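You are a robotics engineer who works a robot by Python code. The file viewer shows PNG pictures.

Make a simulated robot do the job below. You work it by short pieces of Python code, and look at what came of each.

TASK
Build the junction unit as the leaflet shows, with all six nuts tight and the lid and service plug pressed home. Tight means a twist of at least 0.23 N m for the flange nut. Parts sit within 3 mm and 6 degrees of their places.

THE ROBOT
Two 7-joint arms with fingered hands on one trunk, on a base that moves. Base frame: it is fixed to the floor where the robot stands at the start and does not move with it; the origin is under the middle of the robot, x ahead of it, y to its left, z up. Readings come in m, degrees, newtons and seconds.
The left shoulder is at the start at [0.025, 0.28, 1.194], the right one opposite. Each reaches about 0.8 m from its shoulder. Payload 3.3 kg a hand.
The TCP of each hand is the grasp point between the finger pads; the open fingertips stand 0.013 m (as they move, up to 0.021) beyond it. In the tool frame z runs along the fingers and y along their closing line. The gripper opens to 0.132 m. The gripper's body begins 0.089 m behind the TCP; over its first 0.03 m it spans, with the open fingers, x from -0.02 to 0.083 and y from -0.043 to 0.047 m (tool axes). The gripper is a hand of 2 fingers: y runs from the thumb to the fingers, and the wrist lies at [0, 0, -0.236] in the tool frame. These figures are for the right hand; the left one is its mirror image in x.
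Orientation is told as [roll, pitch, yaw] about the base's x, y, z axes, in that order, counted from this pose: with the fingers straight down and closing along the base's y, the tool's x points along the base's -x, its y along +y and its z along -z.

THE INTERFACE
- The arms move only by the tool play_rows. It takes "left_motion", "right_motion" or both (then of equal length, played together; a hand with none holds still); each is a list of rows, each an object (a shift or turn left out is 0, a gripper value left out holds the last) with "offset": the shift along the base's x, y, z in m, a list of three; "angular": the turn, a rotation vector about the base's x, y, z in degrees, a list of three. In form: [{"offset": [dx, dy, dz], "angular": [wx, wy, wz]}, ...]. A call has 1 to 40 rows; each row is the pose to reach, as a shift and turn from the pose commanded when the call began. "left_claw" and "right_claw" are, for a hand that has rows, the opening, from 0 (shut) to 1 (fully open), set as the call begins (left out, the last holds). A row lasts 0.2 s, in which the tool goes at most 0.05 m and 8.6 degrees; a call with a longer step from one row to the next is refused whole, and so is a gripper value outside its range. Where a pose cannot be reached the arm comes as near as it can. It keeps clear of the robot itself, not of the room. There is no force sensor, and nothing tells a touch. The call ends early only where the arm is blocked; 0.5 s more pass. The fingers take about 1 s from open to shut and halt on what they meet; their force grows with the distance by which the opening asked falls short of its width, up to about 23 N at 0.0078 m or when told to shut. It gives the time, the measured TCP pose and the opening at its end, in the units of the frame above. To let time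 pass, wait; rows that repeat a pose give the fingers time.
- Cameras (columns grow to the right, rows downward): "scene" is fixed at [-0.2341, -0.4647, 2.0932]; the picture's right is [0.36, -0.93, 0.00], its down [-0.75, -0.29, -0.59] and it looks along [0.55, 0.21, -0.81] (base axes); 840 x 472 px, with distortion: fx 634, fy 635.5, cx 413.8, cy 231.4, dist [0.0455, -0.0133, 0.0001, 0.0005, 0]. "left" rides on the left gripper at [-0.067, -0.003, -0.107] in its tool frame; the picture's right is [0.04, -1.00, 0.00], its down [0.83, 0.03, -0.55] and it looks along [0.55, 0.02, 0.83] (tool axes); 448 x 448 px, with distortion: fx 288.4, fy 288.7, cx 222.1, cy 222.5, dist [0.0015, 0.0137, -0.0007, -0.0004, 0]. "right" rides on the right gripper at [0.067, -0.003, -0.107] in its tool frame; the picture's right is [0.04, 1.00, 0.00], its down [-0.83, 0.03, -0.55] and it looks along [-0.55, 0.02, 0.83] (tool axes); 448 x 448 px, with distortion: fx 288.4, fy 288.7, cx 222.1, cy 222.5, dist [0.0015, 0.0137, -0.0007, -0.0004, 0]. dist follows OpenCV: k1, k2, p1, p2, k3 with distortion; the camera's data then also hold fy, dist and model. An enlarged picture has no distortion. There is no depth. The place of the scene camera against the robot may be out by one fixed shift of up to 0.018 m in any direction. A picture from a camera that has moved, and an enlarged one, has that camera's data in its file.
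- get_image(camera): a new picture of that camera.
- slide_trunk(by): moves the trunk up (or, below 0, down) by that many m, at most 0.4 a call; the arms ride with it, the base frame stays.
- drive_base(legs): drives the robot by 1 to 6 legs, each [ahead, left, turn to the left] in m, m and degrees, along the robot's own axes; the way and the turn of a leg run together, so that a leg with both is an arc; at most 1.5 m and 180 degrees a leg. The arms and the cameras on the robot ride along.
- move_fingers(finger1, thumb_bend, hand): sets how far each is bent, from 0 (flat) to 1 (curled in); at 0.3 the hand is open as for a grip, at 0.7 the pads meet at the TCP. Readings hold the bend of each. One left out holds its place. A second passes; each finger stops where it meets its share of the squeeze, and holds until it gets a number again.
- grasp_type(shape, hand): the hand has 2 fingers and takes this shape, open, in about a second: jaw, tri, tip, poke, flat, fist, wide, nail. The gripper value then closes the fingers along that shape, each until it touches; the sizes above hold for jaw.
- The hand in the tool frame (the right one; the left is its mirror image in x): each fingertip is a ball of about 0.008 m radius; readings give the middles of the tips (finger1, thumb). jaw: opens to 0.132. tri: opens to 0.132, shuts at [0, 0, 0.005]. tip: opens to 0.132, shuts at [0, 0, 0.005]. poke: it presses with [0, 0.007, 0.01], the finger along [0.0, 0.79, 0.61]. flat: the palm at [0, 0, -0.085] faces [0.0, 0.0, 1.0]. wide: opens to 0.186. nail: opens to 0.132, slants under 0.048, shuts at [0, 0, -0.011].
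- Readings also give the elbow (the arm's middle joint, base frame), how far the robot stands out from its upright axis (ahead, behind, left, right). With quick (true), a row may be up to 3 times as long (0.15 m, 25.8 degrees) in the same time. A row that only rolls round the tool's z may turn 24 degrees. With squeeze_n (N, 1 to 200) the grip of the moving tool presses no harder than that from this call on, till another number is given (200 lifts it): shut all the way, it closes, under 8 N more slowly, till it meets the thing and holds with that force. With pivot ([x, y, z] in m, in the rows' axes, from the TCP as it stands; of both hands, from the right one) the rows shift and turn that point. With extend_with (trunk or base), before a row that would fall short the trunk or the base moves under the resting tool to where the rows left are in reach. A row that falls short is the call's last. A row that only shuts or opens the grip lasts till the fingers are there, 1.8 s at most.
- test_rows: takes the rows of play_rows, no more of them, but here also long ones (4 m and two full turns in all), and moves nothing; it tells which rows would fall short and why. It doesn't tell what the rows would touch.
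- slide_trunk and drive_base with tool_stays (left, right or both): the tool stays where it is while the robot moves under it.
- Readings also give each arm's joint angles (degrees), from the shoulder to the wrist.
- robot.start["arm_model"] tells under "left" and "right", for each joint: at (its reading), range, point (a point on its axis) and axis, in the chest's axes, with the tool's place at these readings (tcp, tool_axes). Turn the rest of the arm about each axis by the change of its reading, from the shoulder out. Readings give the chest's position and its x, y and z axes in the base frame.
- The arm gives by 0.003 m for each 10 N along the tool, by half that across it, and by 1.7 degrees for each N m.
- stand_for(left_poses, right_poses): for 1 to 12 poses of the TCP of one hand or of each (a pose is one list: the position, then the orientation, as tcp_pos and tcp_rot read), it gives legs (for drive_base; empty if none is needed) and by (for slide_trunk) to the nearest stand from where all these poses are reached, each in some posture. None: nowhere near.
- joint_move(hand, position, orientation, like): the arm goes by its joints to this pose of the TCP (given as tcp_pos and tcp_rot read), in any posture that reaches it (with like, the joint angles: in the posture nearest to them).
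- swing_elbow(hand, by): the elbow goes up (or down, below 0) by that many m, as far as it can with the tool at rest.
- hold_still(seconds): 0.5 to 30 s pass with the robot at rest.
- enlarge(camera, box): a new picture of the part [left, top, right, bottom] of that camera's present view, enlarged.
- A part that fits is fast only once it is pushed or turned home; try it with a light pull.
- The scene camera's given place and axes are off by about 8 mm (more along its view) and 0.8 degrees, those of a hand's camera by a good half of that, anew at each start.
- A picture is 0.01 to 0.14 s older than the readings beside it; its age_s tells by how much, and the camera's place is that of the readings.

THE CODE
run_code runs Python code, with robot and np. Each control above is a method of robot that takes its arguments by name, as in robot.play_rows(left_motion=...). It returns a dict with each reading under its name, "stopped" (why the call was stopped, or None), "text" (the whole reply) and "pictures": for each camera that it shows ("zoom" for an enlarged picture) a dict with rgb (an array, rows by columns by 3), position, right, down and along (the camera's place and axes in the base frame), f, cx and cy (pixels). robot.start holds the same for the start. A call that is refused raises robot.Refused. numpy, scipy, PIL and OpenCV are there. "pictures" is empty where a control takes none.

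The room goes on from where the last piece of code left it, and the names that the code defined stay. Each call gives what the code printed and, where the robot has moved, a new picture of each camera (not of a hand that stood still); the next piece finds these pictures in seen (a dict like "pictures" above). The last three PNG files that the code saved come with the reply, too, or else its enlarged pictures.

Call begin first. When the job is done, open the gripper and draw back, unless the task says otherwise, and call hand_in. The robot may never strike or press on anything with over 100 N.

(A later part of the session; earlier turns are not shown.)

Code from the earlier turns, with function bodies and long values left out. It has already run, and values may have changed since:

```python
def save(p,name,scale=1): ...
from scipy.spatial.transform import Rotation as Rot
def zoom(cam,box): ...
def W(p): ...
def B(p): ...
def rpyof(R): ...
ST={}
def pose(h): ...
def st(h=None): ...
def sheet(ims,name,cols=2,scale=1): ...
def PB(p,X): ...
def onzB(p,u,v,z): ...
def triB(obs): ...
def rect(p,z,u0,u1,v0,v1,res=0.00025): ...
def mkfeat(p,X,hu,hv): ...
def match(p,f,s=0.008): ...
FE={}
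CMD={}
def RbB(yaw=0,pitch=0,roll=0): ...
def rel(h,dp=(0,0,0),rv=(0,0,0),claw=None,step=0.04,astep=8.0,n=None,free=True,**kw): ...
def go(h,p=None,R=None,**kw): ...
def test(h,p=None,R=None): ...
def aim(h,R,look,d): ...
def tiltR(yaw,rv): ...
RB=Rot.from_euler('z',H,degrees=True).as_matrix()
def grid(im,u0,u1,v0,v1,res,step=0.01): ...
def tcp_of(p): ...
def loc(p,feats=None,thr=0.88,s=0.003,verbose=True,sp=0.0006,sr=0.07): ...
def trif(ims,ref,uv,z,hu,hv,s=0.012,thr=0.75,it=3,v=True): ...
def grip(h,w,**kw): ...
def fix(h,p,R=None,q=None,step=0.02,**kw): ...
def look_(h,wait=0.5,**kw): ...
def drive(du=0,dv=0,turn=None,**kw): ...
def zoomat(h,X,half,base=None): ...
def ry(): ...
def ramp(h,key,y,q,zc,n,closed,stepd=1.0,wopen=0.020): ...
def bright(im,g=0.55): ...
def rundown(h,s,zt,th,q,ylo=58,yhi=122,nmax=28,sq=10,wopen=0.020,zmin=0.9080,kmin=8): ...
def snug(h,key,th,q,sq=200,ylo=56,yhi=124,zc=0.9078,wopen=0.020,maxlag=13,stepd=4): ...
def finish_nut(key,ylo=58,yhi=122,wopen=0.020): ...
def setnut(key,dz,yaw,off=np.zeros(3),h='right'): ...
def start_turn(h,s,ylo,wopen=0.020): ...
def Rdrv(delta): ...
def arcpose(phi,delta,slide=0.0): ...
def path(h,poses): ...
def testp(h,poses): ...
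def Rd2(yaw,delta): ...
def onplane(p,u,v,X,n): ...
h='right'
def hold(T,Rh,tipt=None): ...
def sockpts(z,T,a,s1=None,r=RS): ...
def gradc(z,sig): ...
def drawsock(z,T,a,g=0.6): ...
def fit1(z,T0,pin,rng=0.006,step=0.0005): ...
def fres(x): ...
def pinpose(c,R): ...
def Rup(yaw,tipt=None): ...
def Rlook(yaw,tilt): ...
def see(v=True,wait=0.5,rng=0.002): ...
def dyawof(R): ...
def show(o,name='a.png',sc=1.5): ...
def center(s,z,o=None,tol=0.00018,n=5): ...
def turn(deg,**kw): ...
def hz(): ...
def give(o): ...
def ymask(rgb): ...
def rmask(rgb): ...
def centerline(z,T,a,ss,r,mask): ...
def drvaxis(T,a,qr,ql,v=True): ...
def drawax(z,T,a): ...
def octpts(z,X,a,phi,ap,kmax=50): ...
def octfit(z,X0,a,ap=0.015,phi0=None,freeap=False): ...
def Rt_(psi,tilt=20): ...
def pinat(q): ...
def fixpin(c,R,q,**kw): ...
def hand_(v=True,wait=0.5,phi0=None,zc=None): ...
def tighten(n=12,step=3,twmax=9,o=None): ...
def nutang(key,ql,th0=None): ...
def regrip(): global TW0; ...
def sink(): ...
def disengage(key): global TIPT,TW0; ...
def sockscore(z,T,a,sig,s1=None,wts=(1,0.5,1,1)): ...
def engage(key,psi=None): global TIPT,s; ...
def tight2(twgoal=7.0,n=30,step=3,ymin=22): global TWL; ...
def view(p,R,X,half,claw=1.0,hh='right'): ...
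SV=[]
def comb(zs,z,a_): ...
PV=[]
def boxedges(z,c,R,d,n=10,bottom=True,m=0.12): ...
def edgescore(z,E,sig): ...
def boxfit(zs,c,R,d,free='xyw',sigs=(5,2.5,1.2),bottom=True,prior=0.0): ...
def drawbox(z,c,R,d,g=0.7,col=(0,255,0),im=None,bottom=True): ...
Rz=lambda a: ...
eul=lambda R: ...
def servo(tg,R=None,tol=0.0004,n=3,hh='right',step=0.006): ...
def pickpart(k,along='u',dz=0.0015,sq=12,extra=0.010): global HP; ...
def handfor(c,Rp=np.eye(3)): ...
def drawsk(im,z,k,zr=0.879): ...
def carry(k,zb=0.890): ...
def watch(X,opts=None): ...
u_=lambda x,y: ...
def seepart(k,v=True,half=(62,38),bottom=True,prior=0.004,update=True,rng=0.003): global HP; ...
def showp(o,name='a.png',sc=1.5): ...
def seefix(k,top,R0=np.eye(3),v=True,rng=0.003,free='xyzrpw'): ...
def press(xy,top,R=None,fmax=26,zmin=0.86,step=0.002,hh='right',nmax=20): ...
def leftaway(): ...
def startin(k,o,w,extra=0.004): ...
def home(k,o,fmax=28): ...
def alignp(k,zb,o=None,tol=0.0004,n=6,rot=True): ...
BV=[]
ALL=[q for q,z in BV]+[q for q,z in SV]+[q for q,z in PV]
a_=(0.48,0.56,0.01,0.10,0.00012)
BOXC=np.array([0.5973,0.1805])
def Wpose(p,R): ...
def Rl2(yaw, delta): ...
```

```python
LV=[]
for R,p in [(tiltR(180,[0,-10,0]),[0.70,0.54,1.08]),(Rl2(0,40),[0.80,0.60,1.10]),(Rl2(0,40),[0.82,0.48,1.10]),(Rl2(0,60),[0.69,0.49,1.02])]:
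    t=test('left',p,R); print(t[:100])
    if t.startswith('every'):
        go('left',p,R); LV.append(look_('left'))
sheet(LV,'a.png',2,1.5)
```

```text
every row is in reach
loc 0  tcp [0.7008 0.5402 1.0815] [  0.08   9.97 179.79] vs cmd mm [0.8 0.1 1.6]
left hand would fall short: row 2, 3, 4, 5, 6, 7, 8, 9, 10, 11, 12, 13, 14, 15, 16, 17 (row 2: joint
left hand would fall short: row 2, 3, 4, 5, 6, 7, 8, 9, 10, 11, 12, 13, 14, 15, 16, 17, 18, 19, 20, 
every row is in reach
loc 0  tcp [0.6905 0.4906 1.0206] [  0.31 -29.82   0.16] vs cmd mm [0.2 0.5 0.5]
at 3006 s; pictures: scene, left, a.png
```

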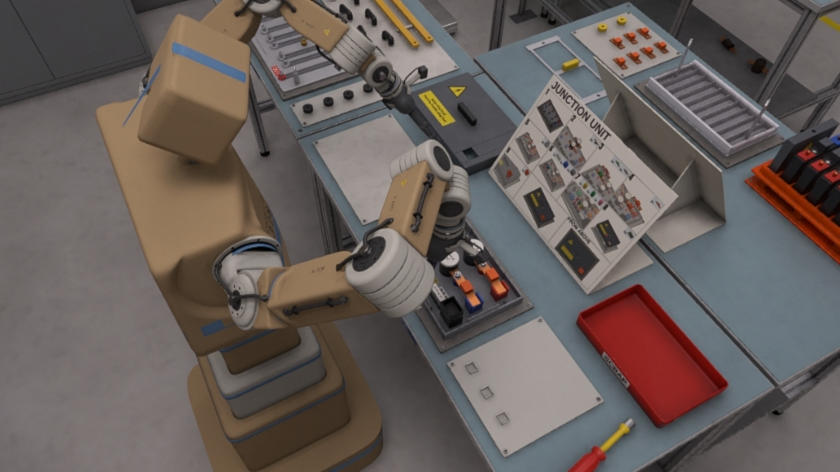

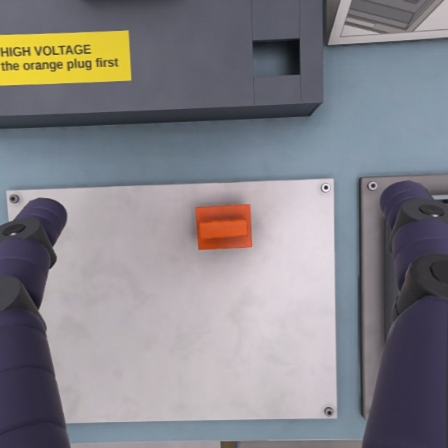

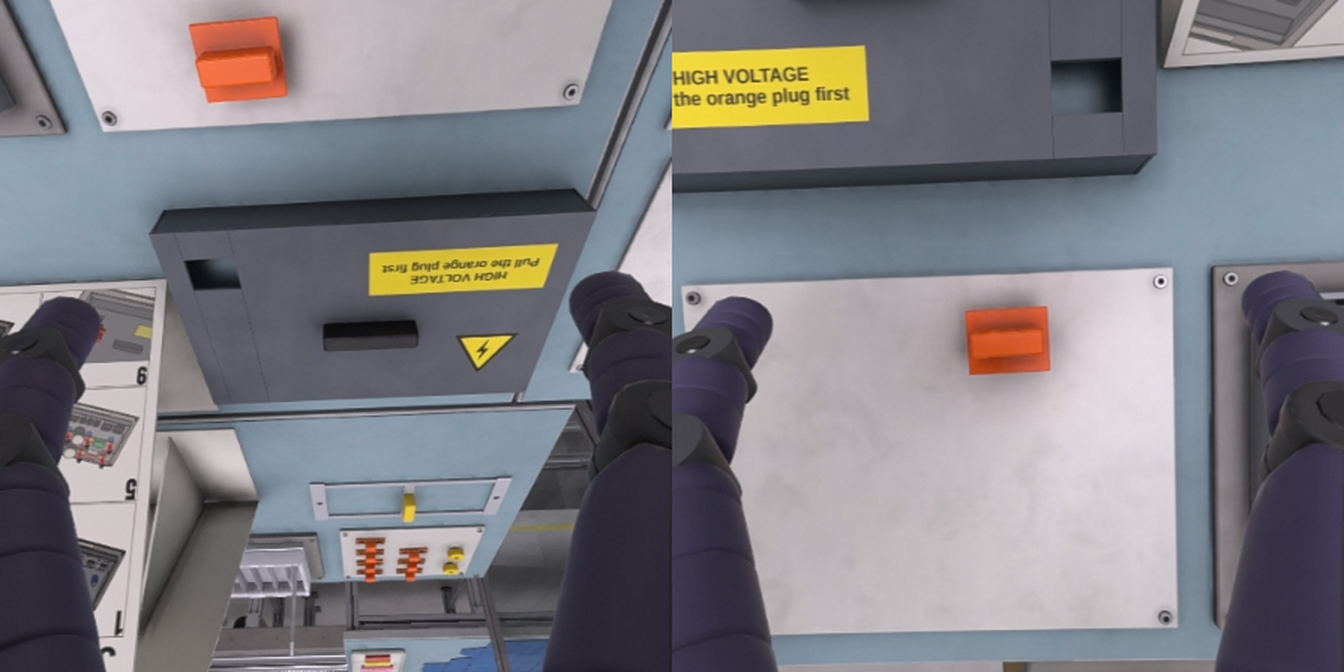

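```python
for R,p in [(Rl2(0,40),[0.80,0.60,1.10]),(Rl2(0,40),[0.80,0.47,1.10]),(Rl2(0,55),[0.62,0.42,1.08])]:
    t=test('left',p,R); print(t[:100])
    if t.startswith('every'):
        go('left',p,R); LV.append(look_('left'))
for q in LV:
    for n in ('b_fl','b_nl'):
        uv=PB(q,FE[n]['X'])
        if 0<uv[0]<448 and 0<uv[1]<448: print(n,uv,match(q,FE[n],0.005))
sheet(LV[2:],'a.png',2,1.5)
```

```text
every row is in reach
loc 0  tcp [0.8005 0.5996 1.1001] [  0.22 -50.05  -0.19] vs cmd mm [ 0.4 -0.3  0.1]
every row is in reach
loc 0  tcp [0.8011 0.4685 1.1017] [  0.11 -49.97  -0.17] vs cmd mm [ 1.1 -1.3  1.6]
every row is in reach
loc 2 maxerr 0.09 tcp [0.621  0.4178 1.0815] [  0.14 -35.31  -0.18] vs cmd mm [ 0.8 -2.   1.5]
b_fl [26.2428 78.8335] (array([27.9781, 81.877 ]), 0.5045309066772461)
b_fl [374.7777 184.4774] (array([372.6666, 185.2775]), 0.8514635562896729)
b_nl [375.7924 412.2396] None
b_fl [339.3732 359.2542] (array([337.6023, 358.7041]), 0.8259987831115723)
b_fl [280.7895 149.0649] (array([280.3154, 148.5539]), 0.8248528242111206)
b_nl [289.7017 340.885 ] (array([289.7764, 341.3411]), 0.8295559287071228)
at 3012 s; pictures: scene, left, a.png
```

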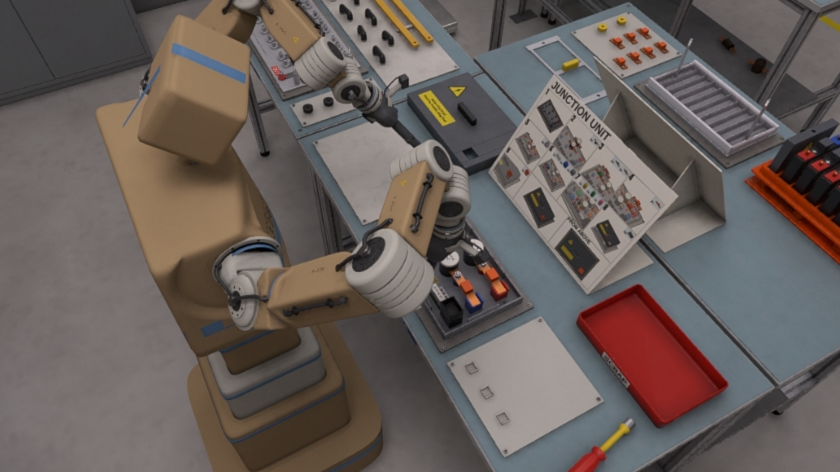

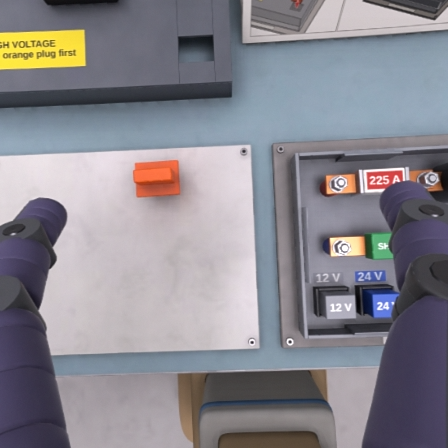

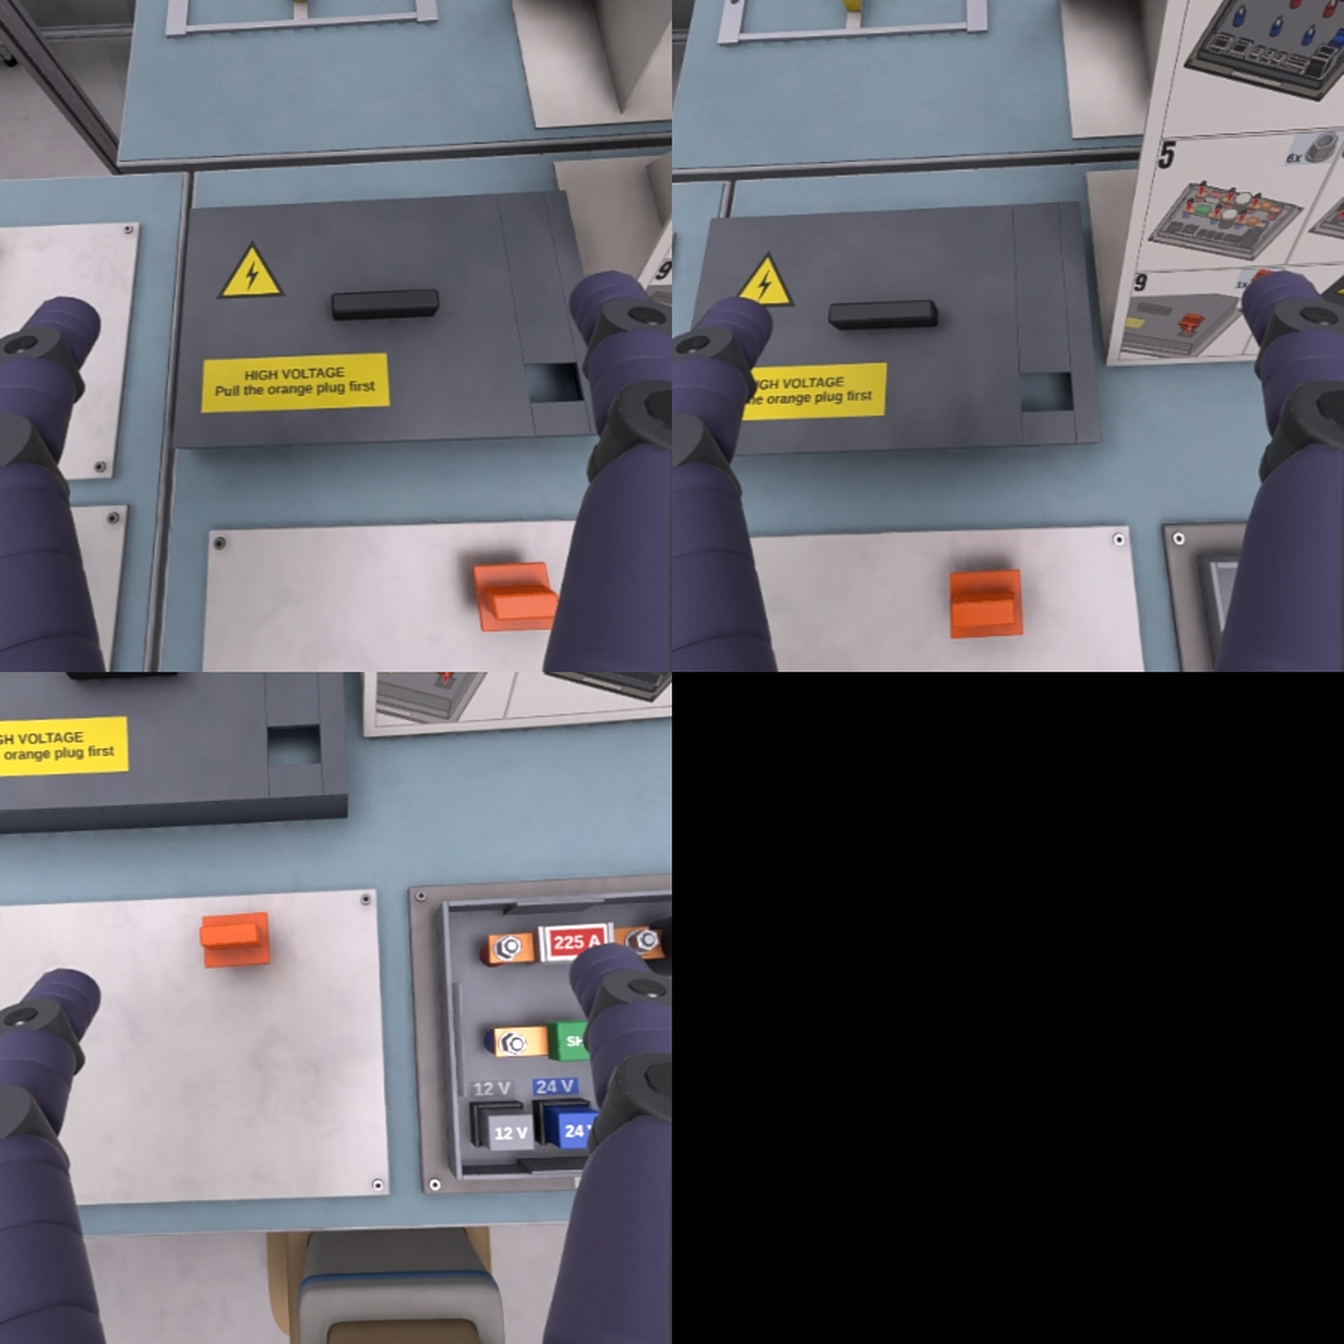

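```python
LC={}
for n,ob in {'nr':[(0,150,235),(1,485,153),(3,430,442),(4,348,121)],'nl':[(0,597,211),(2,175,448)],'fr':[(2,565,191),(3,407,202),(0,224,404)],'fl':[(2,190,209),(3,39,218),(0,527,392)]}.items():
    X,res=triB([(LV[i],*u_(x,y)) for i,x,y in ob]); LC[n]=X; print(n,X,res)
cl=np.mean(list(LC.values()),0); print(cl)
c_,R_,d_,scv=boxfit(LV,cl,np.eye(3),[0.198,0.318,0.036],'xyzwUVH',sigs=(2,1.2,0.8)); print('lid',c_,eul(R_),d_,scv); LID0=(c_,R_,d_)
ch,Rh,dh,scv=boxfit([LV[0],LV[2],LV[3]],c_+[0,0,0.018],R_,[0.016,0.07,0.018],'xyzUV',sigs=(2,1.2,0.8),bottom=False); print('handle',ch,dh,scv)
sheet([drawbox(z,ch,Rh,dh,im=drawbox(z,*LID0),bottom=False) for z in [LV[0],LV[2],LV[3],LV[4]]],'a.png',2,1.7)
```

```text
nr [0.7775 0.4061 0.8902] [2.37, 1.58, 0.31, 1.26]
nl [0.7786 0.7226 0.8904] [0.83, 0.83]
fr [0.9734 0.4113 0.8939] [1.92, 4.17, 5.94]
fl [0.9765 0.724  0.8904] [0.74, 1.17, 1.78]
[0.8765 0.566  0.8912]
lid [0.8774 0.5646 0.8901] [0.   0.   0.03] [0.2001 0.3172 0.038 ] 1.849471003960304
handle [0.8785 0.5651 0.9104] [0.0147 0.0792 0.018 ] 3.249092948072859
at 3012 s; pictures: a.png
```

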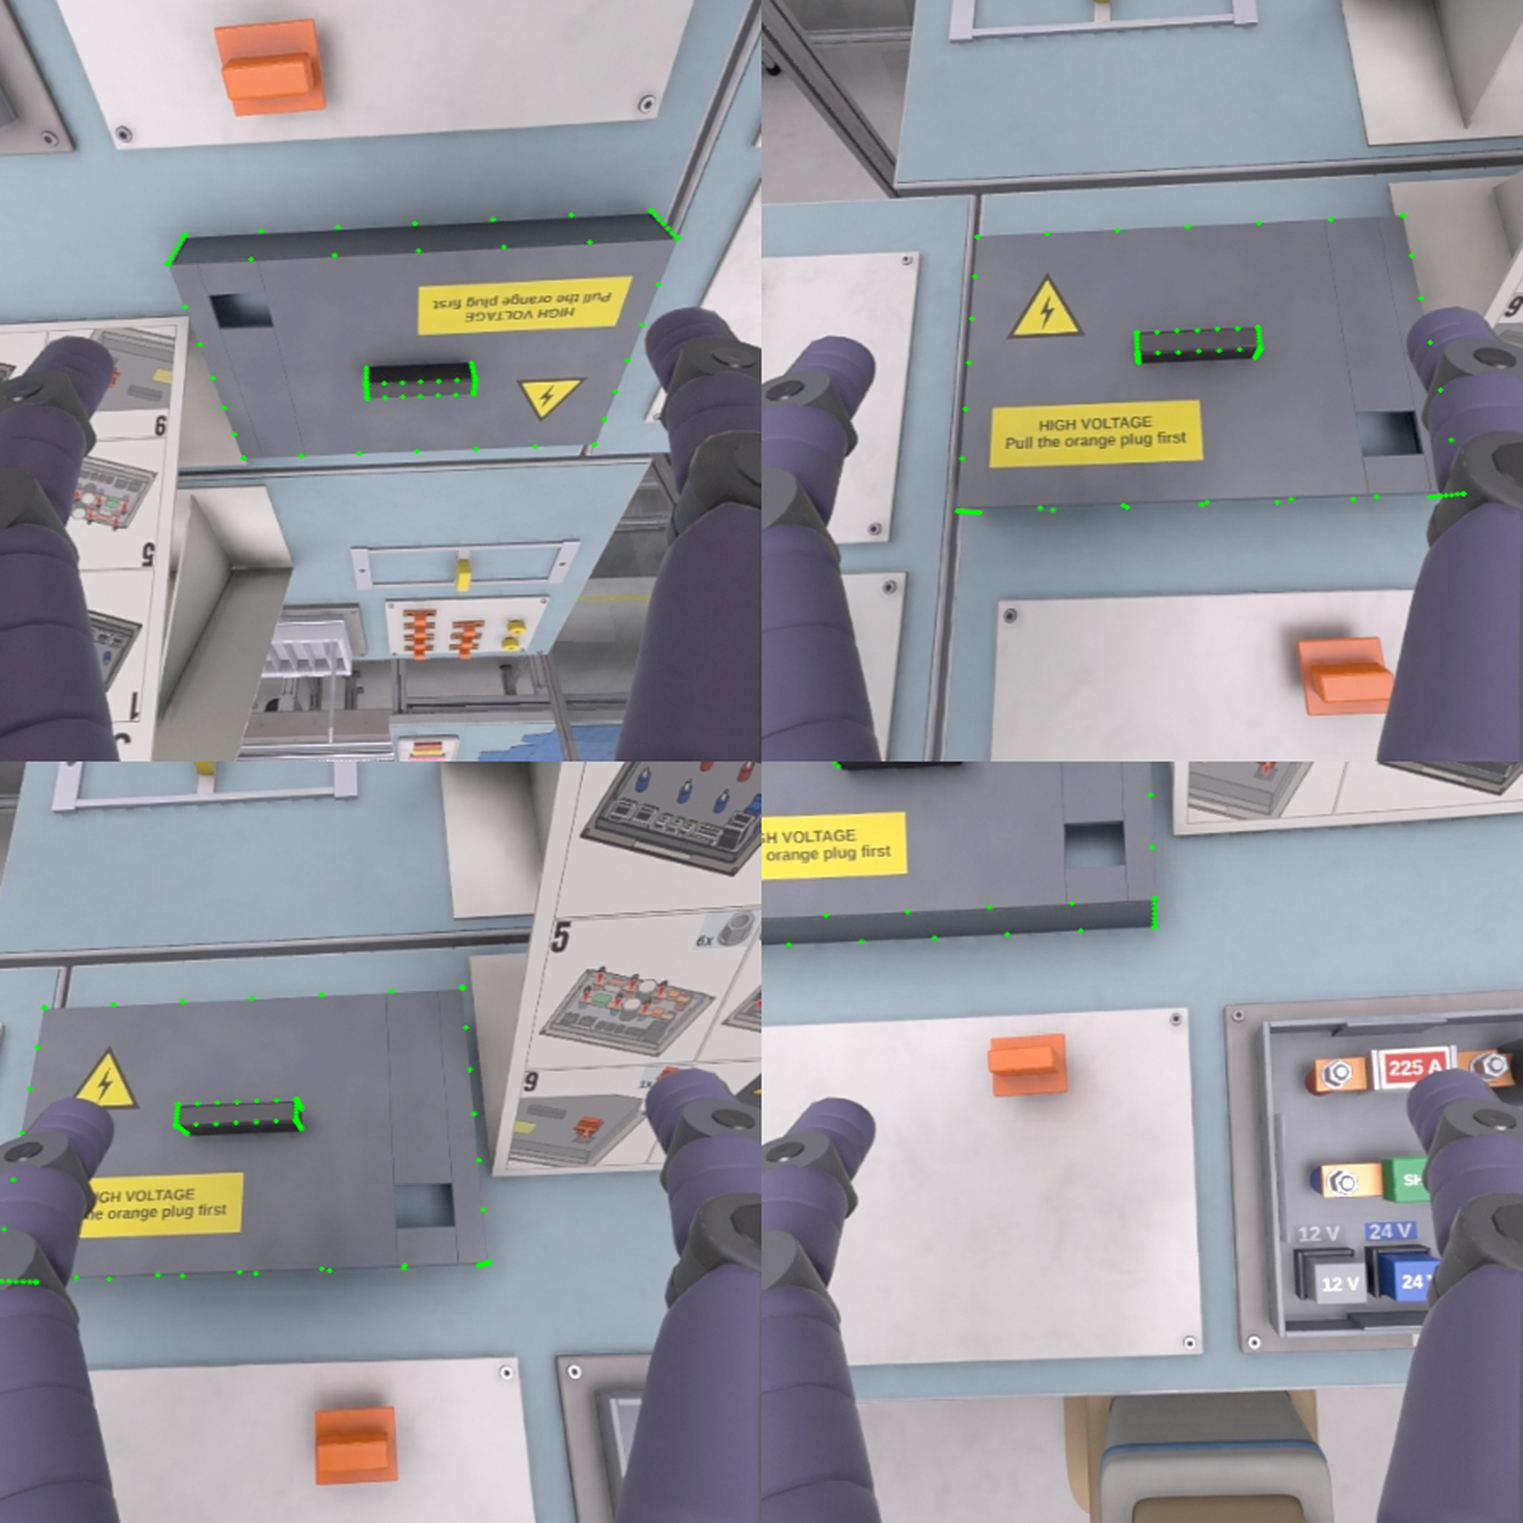

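```python
for dl in [35,45,55,65]:
    R=Rl2(0,dl)
    for z_ in (0.901,0.99):
        p=np.array([0.8775,0.565,z_])-0.005*R[:,2]; print(dl,z_,test('left',p,R)[:170])
```

```text
35 0.901 every row is in reach
35 0.99 every row is in reach
45 0.901 every row is in reach
45 0.99 every row is in reach
55 0.901 left hand would fall short: row 9 (row 9: joint 3 at its end (1 is at the shoulder); short by 0.035 m and 0.0 degrees; the last pose is in reach with the trunk moved by -
55 0.99 left hand would fall short: row 8 (row 8: joint 3 at its end (1 is at the shoulder); short by 0.03 m and 0.0 degrees; no clear posture reaches the last pose from here; it
65 0.901 left hand would fall short: row 7, 8, 9 (row 7: joint 3 at its end (1 is at the shoulder); short by 0.006 m and 0.0 degrees; no clear posture reaches the last pose from h
65 0.99 left hand would fall short: row 7, 8 (row 7: joint 3 at its end (1 is at the shoulder); short by 0.039 m and 1.0 degrees; no clear posture reaches the last pose from here
at 3012 s; pictures: scene
```

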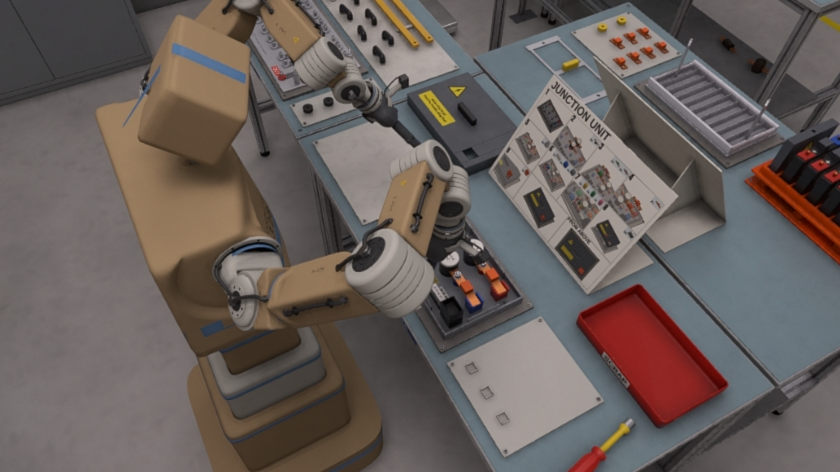

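```python
R45=Rl2(0,45)
for ub,vb in [(0.05,-0.03),(0.10,-0.03),(0.0,-0.03),(0.05,0.03)]:
    print(ub,vb,[test('left',np.array([0.5973+0.151-ub,0.1805+0.362-vb,z_])-0.005*R45[:,2],R45)[:60] for z_ in (0.935,0.99)])
hc=np.array([0.8778,0.565,0.9025])
go('left',hc+[-0.02,0,0.09],R45,claw=0.104/0.132); go('left',hc+[0,0,0.035]-0.005*R45[:,2],R45,step=0.02)
q=look_('left'); z=zoomat('left',hc,110,q)
ch,Rh,dh,scv=boxfit([z],np.array([0.8785,0.565,0.910]),np.eye(3),[0.0147,0.0795,0.02],'xyw',sigs=(6,3,1.5),bottom=False); print(ch,eul(Rh),scv)
sheet([q,drawbox(z,ch,Rh,dh)],'a.png',2,1.5); st('left')
```

```text
0.05 -0.03 ['every row is in reach', 'every row is in reach']
0.1 -0.03 ['every row is in reach', 'every row is in reach']
0.0 -0.03 ['every row is in reach', 'every row is in reach']
0.05 0.03 ['every row is in reach', 'every row is in reach']
loc 0  tcp [0.8747 0.5635 0.942 ] [  0.15 -44.87  -0.05] vs cmd mm [ 0.5 -1.5  1. ]
[0.8778 0.5646 0.91  ] [ 0.    0.   -0.12] 2.2878508312491017
left B [0.8738 0.5642 0.9412] [  0.  -44.9   0. ] open 0.1006 q [95.5, 1.2, -127.6, 33.3, -36.0, 1.9, -132.3] elb [0.4689 0.6253 1.2014]
 base [0.1511 0.3622] 0.3 chest z 1.195 t 3016.1 stopped None
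at 3016 s; pictures: scene, left, a.png
```

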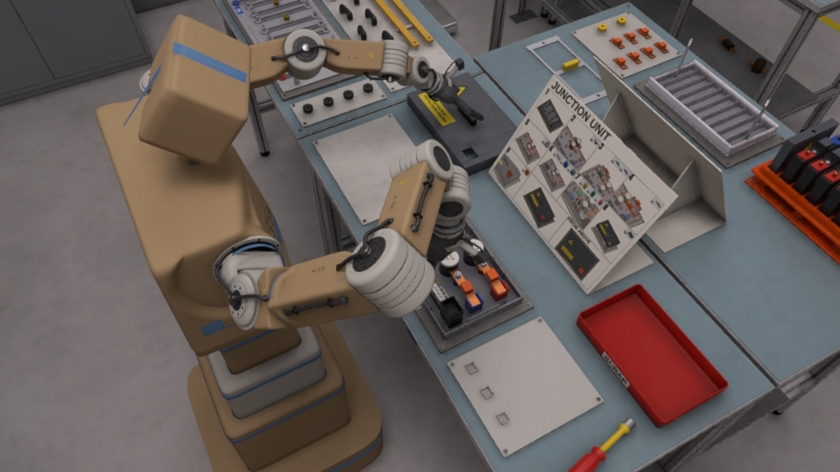

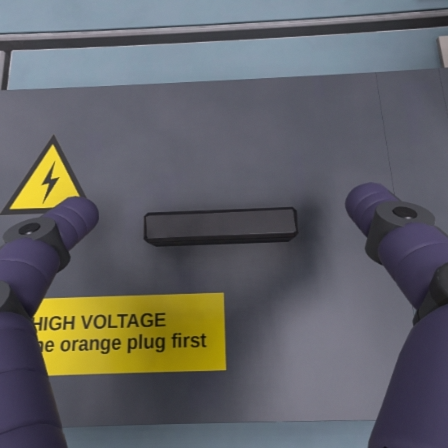

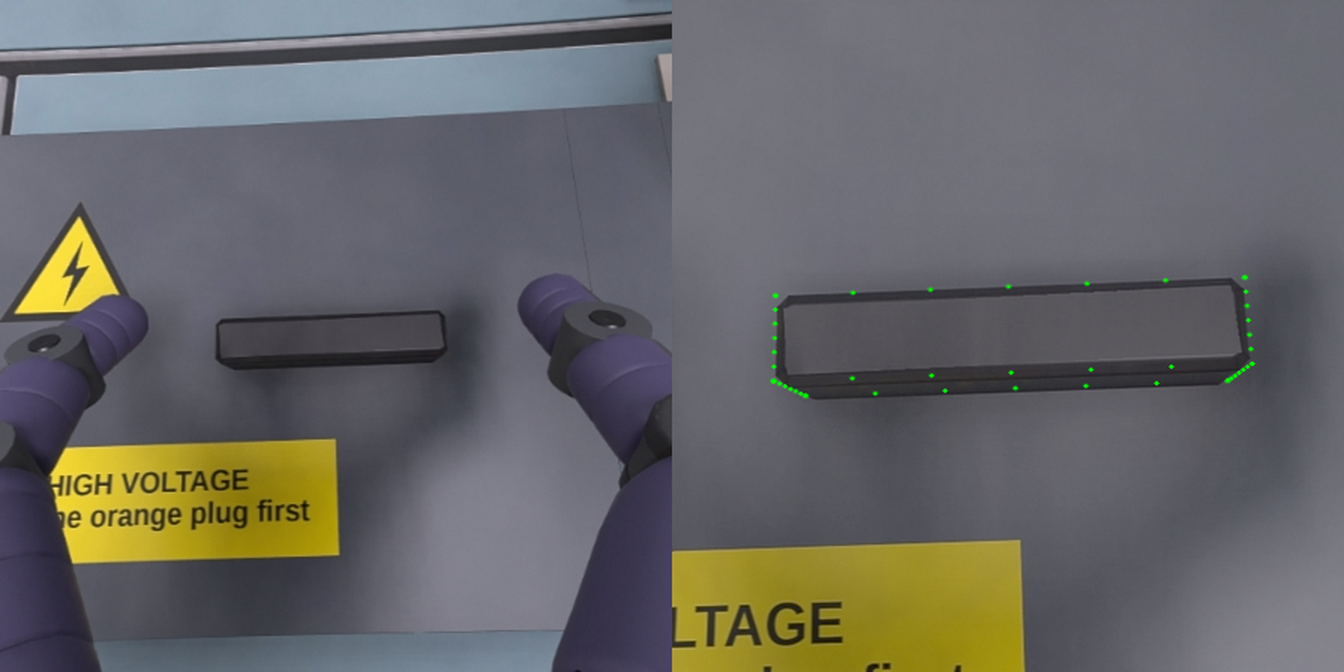

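```python
print(ST['left_fingertips']); grip('left',0.078); print(ST['left_fingertips'],ST['left_opening']); grip('left',0.096); print(ST['left_fingertips'],ST['left_opening'])
LIDC=np.array([ch[0],ch[1],0.890])
# landmarks on the lid while it lies still
q=look_('left'); 
LF={}
for n,uv,hu,hv in [('l_volt',(120,320),0.007,0.022),('l_first',(185,342),0.007,0.016),('l_tri',(52,182),0.012,0.008)]:
    LF[n]=mkfeat(q,onzB(q,*uv,0.890),hu,hv)
z=zoomat('left',hc,110,q); ch,Rh,dh,scv=boxfit([z],np.array([0.8778,0.565,0.910]),np.eye(3),[0.0147,0.0795,0.02],'xyw',sigs=(6,3,1.5),bottom=False); print(ch,eul(Rh),scv)
FE.update(LF)
```

```text
[[0.0, 0.0601, 0.0047], [0.0005, -0.06, 0.0036]]
[[0.0001, 0.0457, 0.0052], [-0.0003, -0.0462, 0.005]] 0.0766
[[-0.0005, 0.0558, 0.0047], [-0.0005, -0.0566, 0.0048]] 0.0935
loc 0  tcp [0.8747 0.5636 0.942 ] [  0.15 -44.87  -0.05] vs cmd mm [ 0.5 -1.4  1. ]
[0.8778 0.5665 0.91  ] [ 0.    0.   -0.85] 1.8303617794792983
at 3019 s; pictures: scene, left, 6331_zoom.png
```

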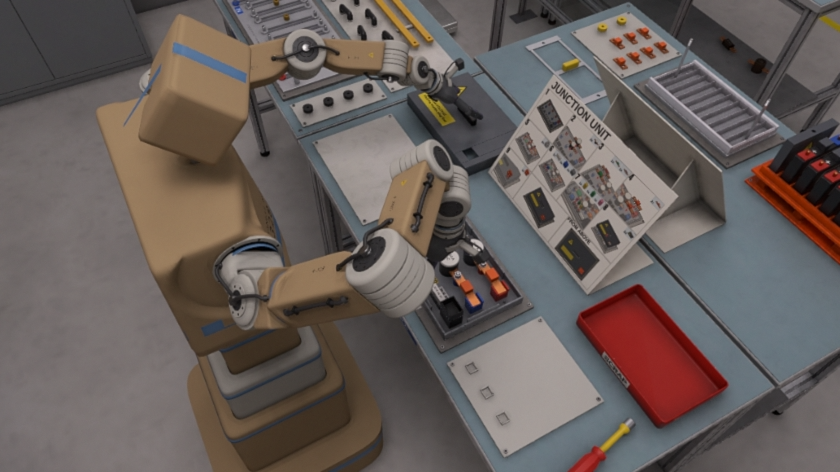

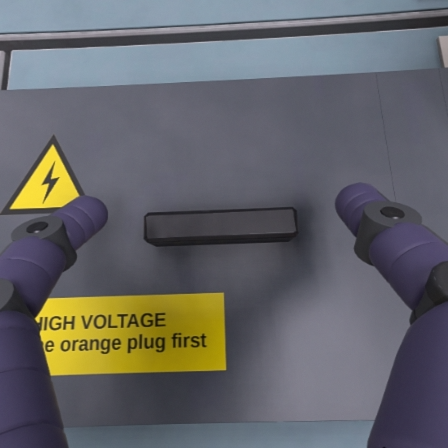

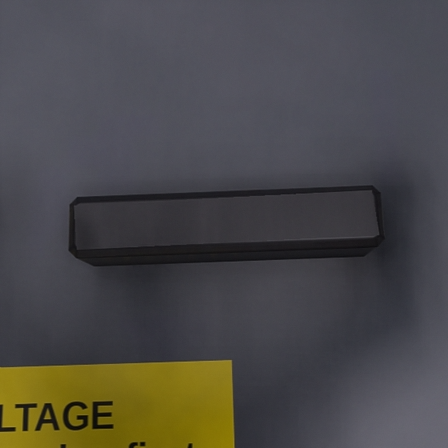

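```python
hc=np.array([0.8778,0.5646,0.9025]); tg=hc-0.005*R45[:,2]
fix('left',tg+[0,0,0.008],R45,q,step=0.008,free=False); q=look_('left'); fix('left',tg,R45,q,step=0.004,free=False)
q=servo(tg,hh='left',tol=0.0005)
im=drawbox(q,np.array([0.8778,0.5646,0.910]),np.eye(3),[0.0147,0.0795,0.02])
qr=look_('right',wait=0,verbose=False)
save(im,'a.png',2)
```

```text
loc 3 maxerr 0.07 tcp [0.8733 0.5666 0.9141] [ -0.04 -44.84   0.13] vs cmd mm [-0.5  0.6  1.1]
servo n 1 err mm [-0.31  0.23 -0.92]
at 3025 s; pictures: scene, left, a.png
```

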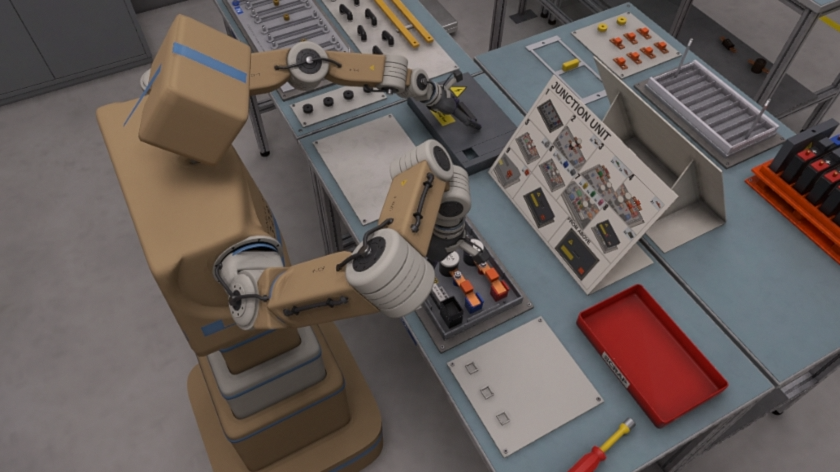

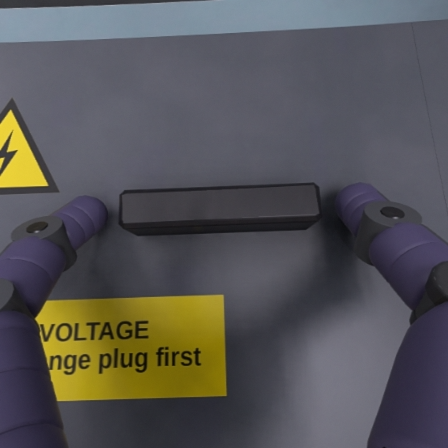

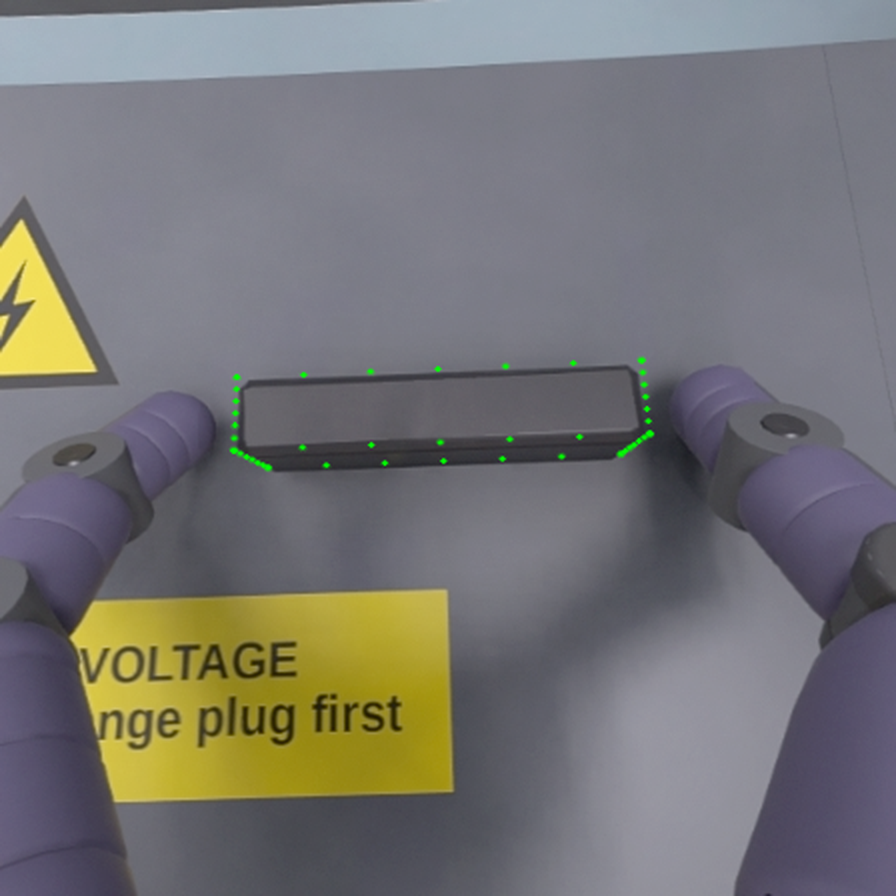

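```python
grip('left',0,squeeze_n=200); q0=look_('left'); print(ST['left_opening'],ST['left_fingertips'])
for n in LF: FE.pop(n,None)
t0,R0=tcp_of(q0); LH=(R0.T@(np.array([0.8778,0.5646,0.890])-t0),R0.T@np.eye(3))
rel('left',[0,0.001,0.015],step=0.004,free=False); q1=look_('left',wait=1.5); print(ST['left_opening'])
d=np.abs(q0['rgb'].astype(int)-q1['rgb'].astype(int)).astype(np.uint8)
sheet([q0,q1,np.clip(d.astype(int)*3,0,255).astype(np.uint8)],'a.png',3)
save(zoom('scene',[395,50,535,190]),'b.png')
```

```text
loc 1 maxerr 0.01 tcp [0.8743 0.5652 0.9048] [ -0.42 -45.17   0.24] vs cmd mm [ 0.1  0.6 -0.5]
0.0724 [[-0.0004, 0.0448, 0.0049], [-0.0003, -0.0457, 0.0039]]
loc 0  tcp [0.8749 0.5662 0.9204] [ -0.33 -45.15   0.17] vs cmd mm [0.7 0.6 0.2]
0.0724
at 3030 s; pictures: scene, left, a.png, b.png
```

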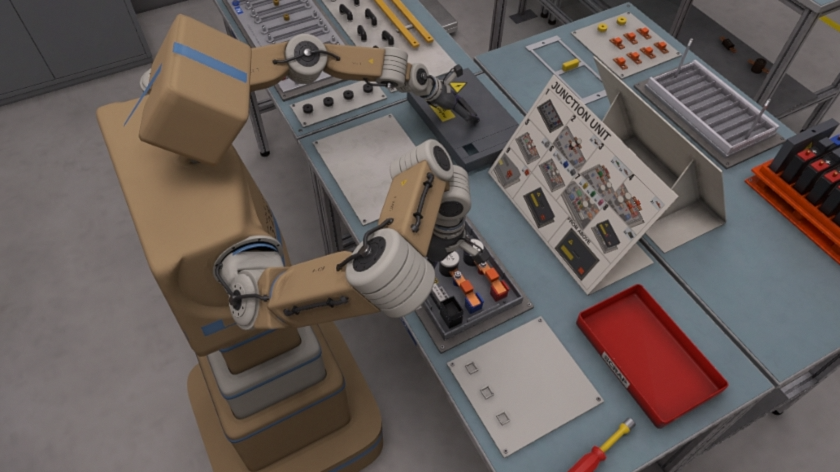

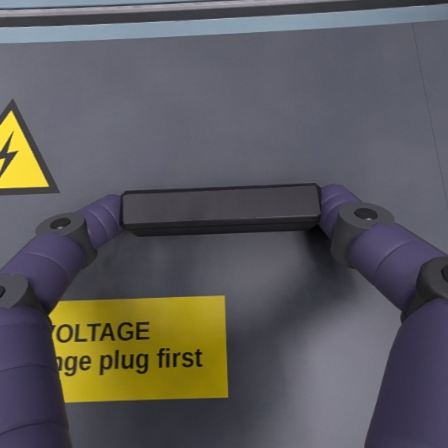

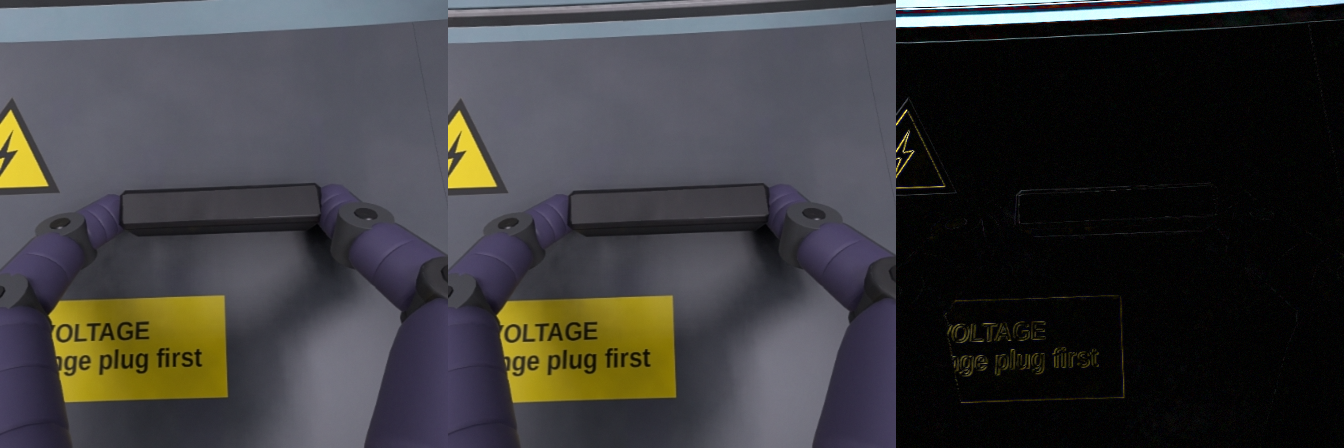

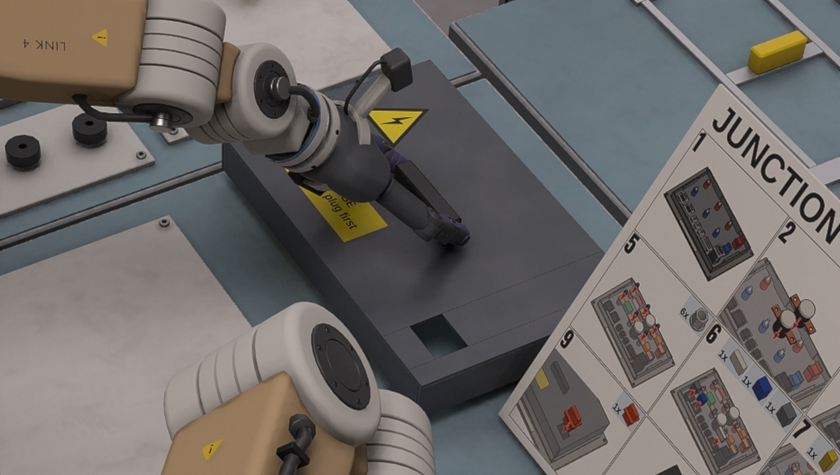

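```python
print(test('left',CMD['left']['p']+[0,0.008,0.08]))
rel('left',[0,0.008,0.03],step=0.008,free=False); rel('left',[-0.02,0,0.05],step=0.012,free=False)
rel('left',[-0.16,0,0],step=0.015,free=False); q1=look_('left'); print(ST['left_opening'])
drive(-0.10,0); q2=look_('left')
t,R=tcp_of(q2); c=t+R@LH[0]; print('lid',c,eul(R@LH[1]))
sheet([q0,q1,q2],'a.png',3); st()
```

```text
every row is in reach
loc 0  tcp [0.6948 0.575  1.0006] [ -0.46 -45.25   0.32] vs cmd mm [0.6 1.4 0.3]
0.0724
base [0.0487 0.3607] -0.3
loc 0  tcp [0.5951 0.5709 1.001 ] [ -0.37 -45.23  -0.09] vs cmd mm [ 0.8 -0.8 -0.6]
lid [0.5987 0.5703 0.9862] [ 0.04 -0.06 -0.29]
left B [0.5941 0.5716 1.0019] [ -0.4 -45.2  -0.1] open 0.0724 q [118.0, 27.1, -119.1, 110.4, -58.8, -28.4, -100.2] elb [0.3239 0.7544 1.3026]
right B [0.3977 0.0476 1.0809] [ -0.3  -0.1 109.8] open 0.1319 q [147.6, 38.8, -126.3, 111.4, -78.1, 39.2, -47.1] elb [ 0.2188 -0.0804  1.3861]
 base [0.0489 0.3607] -0.3 chest z 1.1946 t 3039.1 stopped None
at 3039 s; pictures: scene, right, left, a.png
```

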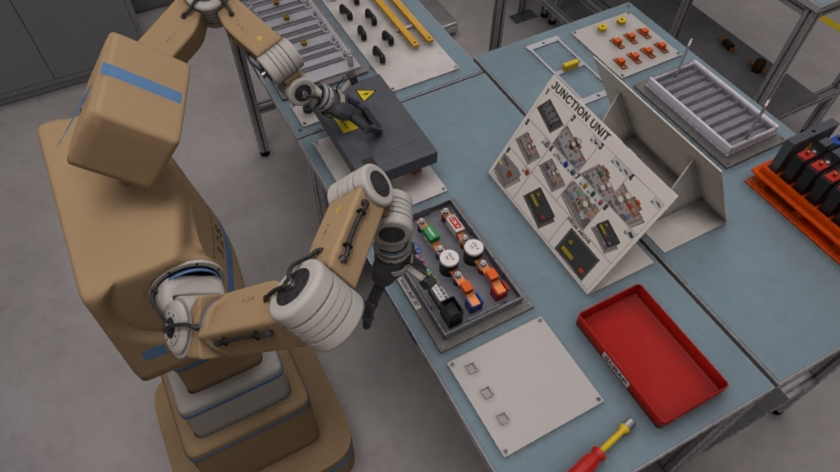

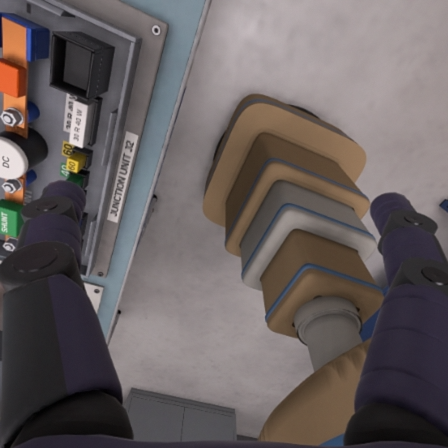

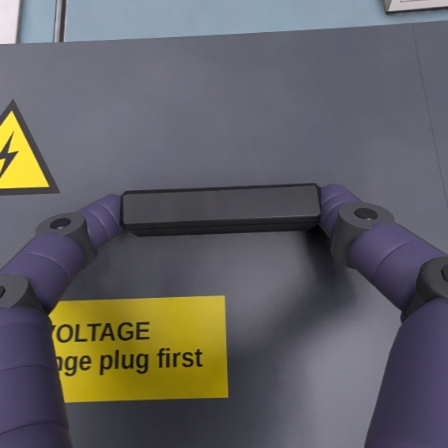

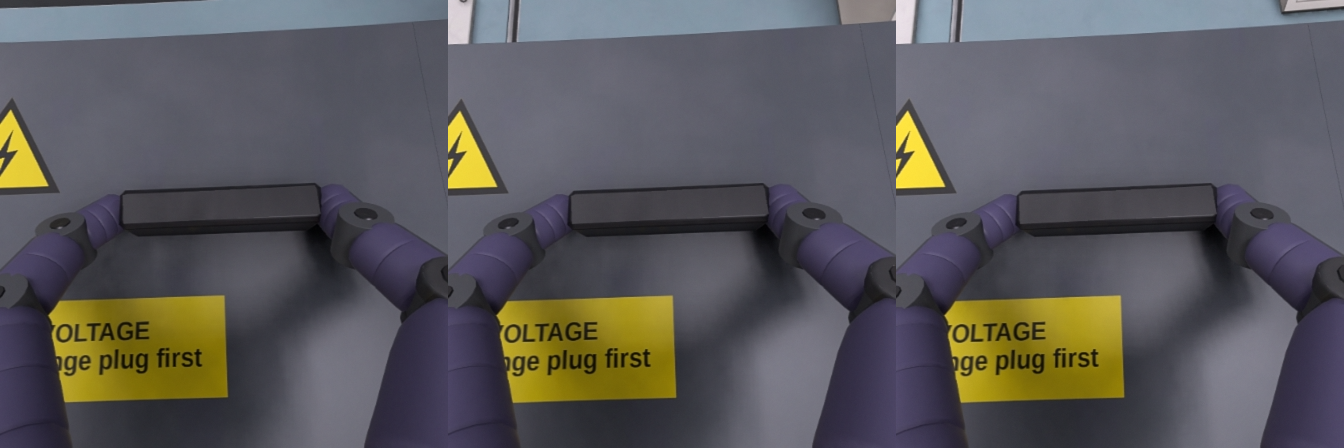

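```python
drive(0,-0.36)
t,R=B(pose('left')[0]),RB.T@pose('left')[1]; c=t+R@LH[0]; print('lid',c,eul(R@LH[1]))
def lidhand(c,Rl=np.eye(3)):
    R=Rl@LH[1].T; return np.asarray(c)-R@LH[0],R
fix('left',*lidhand([*BOXC,0.975]),None,step=0.01,free=False)
for psi,tl in [(45,25),(55,25),(45,15),(65,25)]:
    R=Rt_(psi,tl); p=aim('right',R,[0.53,0.06,0.895],0.33); t_=test('right',p,R); print(psi,tl,p,t_[:100])
    if t_.startswith('every'): go('right',p,R,claw=1.0); break
q=look_('right',thr=0.78); print(q['used'])
t,R=B(pose('left')[0]),RB.T@pose('left')[1]; c=t+R@LH[0]; RL=R@LH[1]
LD=[0.198,0.318,0.038]
im=drawbox(q,c,RL,LD); im=drawbox(q,np.r_[BOXC,0.885],np.eye(3),[0.198,0.318,0.027],im=im,col=(255,255,0)); save(im,'a.png',2.5)
```

```text
base [0.0395 0.0058] -0.5
lid [0.5955 0.214  0.9855] [ 0.01 -0.03 -0.48]
45 25 [ 0.4093 -0.0658  0.9979] every row is in reach
loc 0  tcp [ 0.4083 -0.0649  1.0005] [ -0.11 -24.78  45.19] vs cmd mm [-1.4  0.1  1.1]
[]
at 3046 s; pictures: scene, right, left, a.png
```

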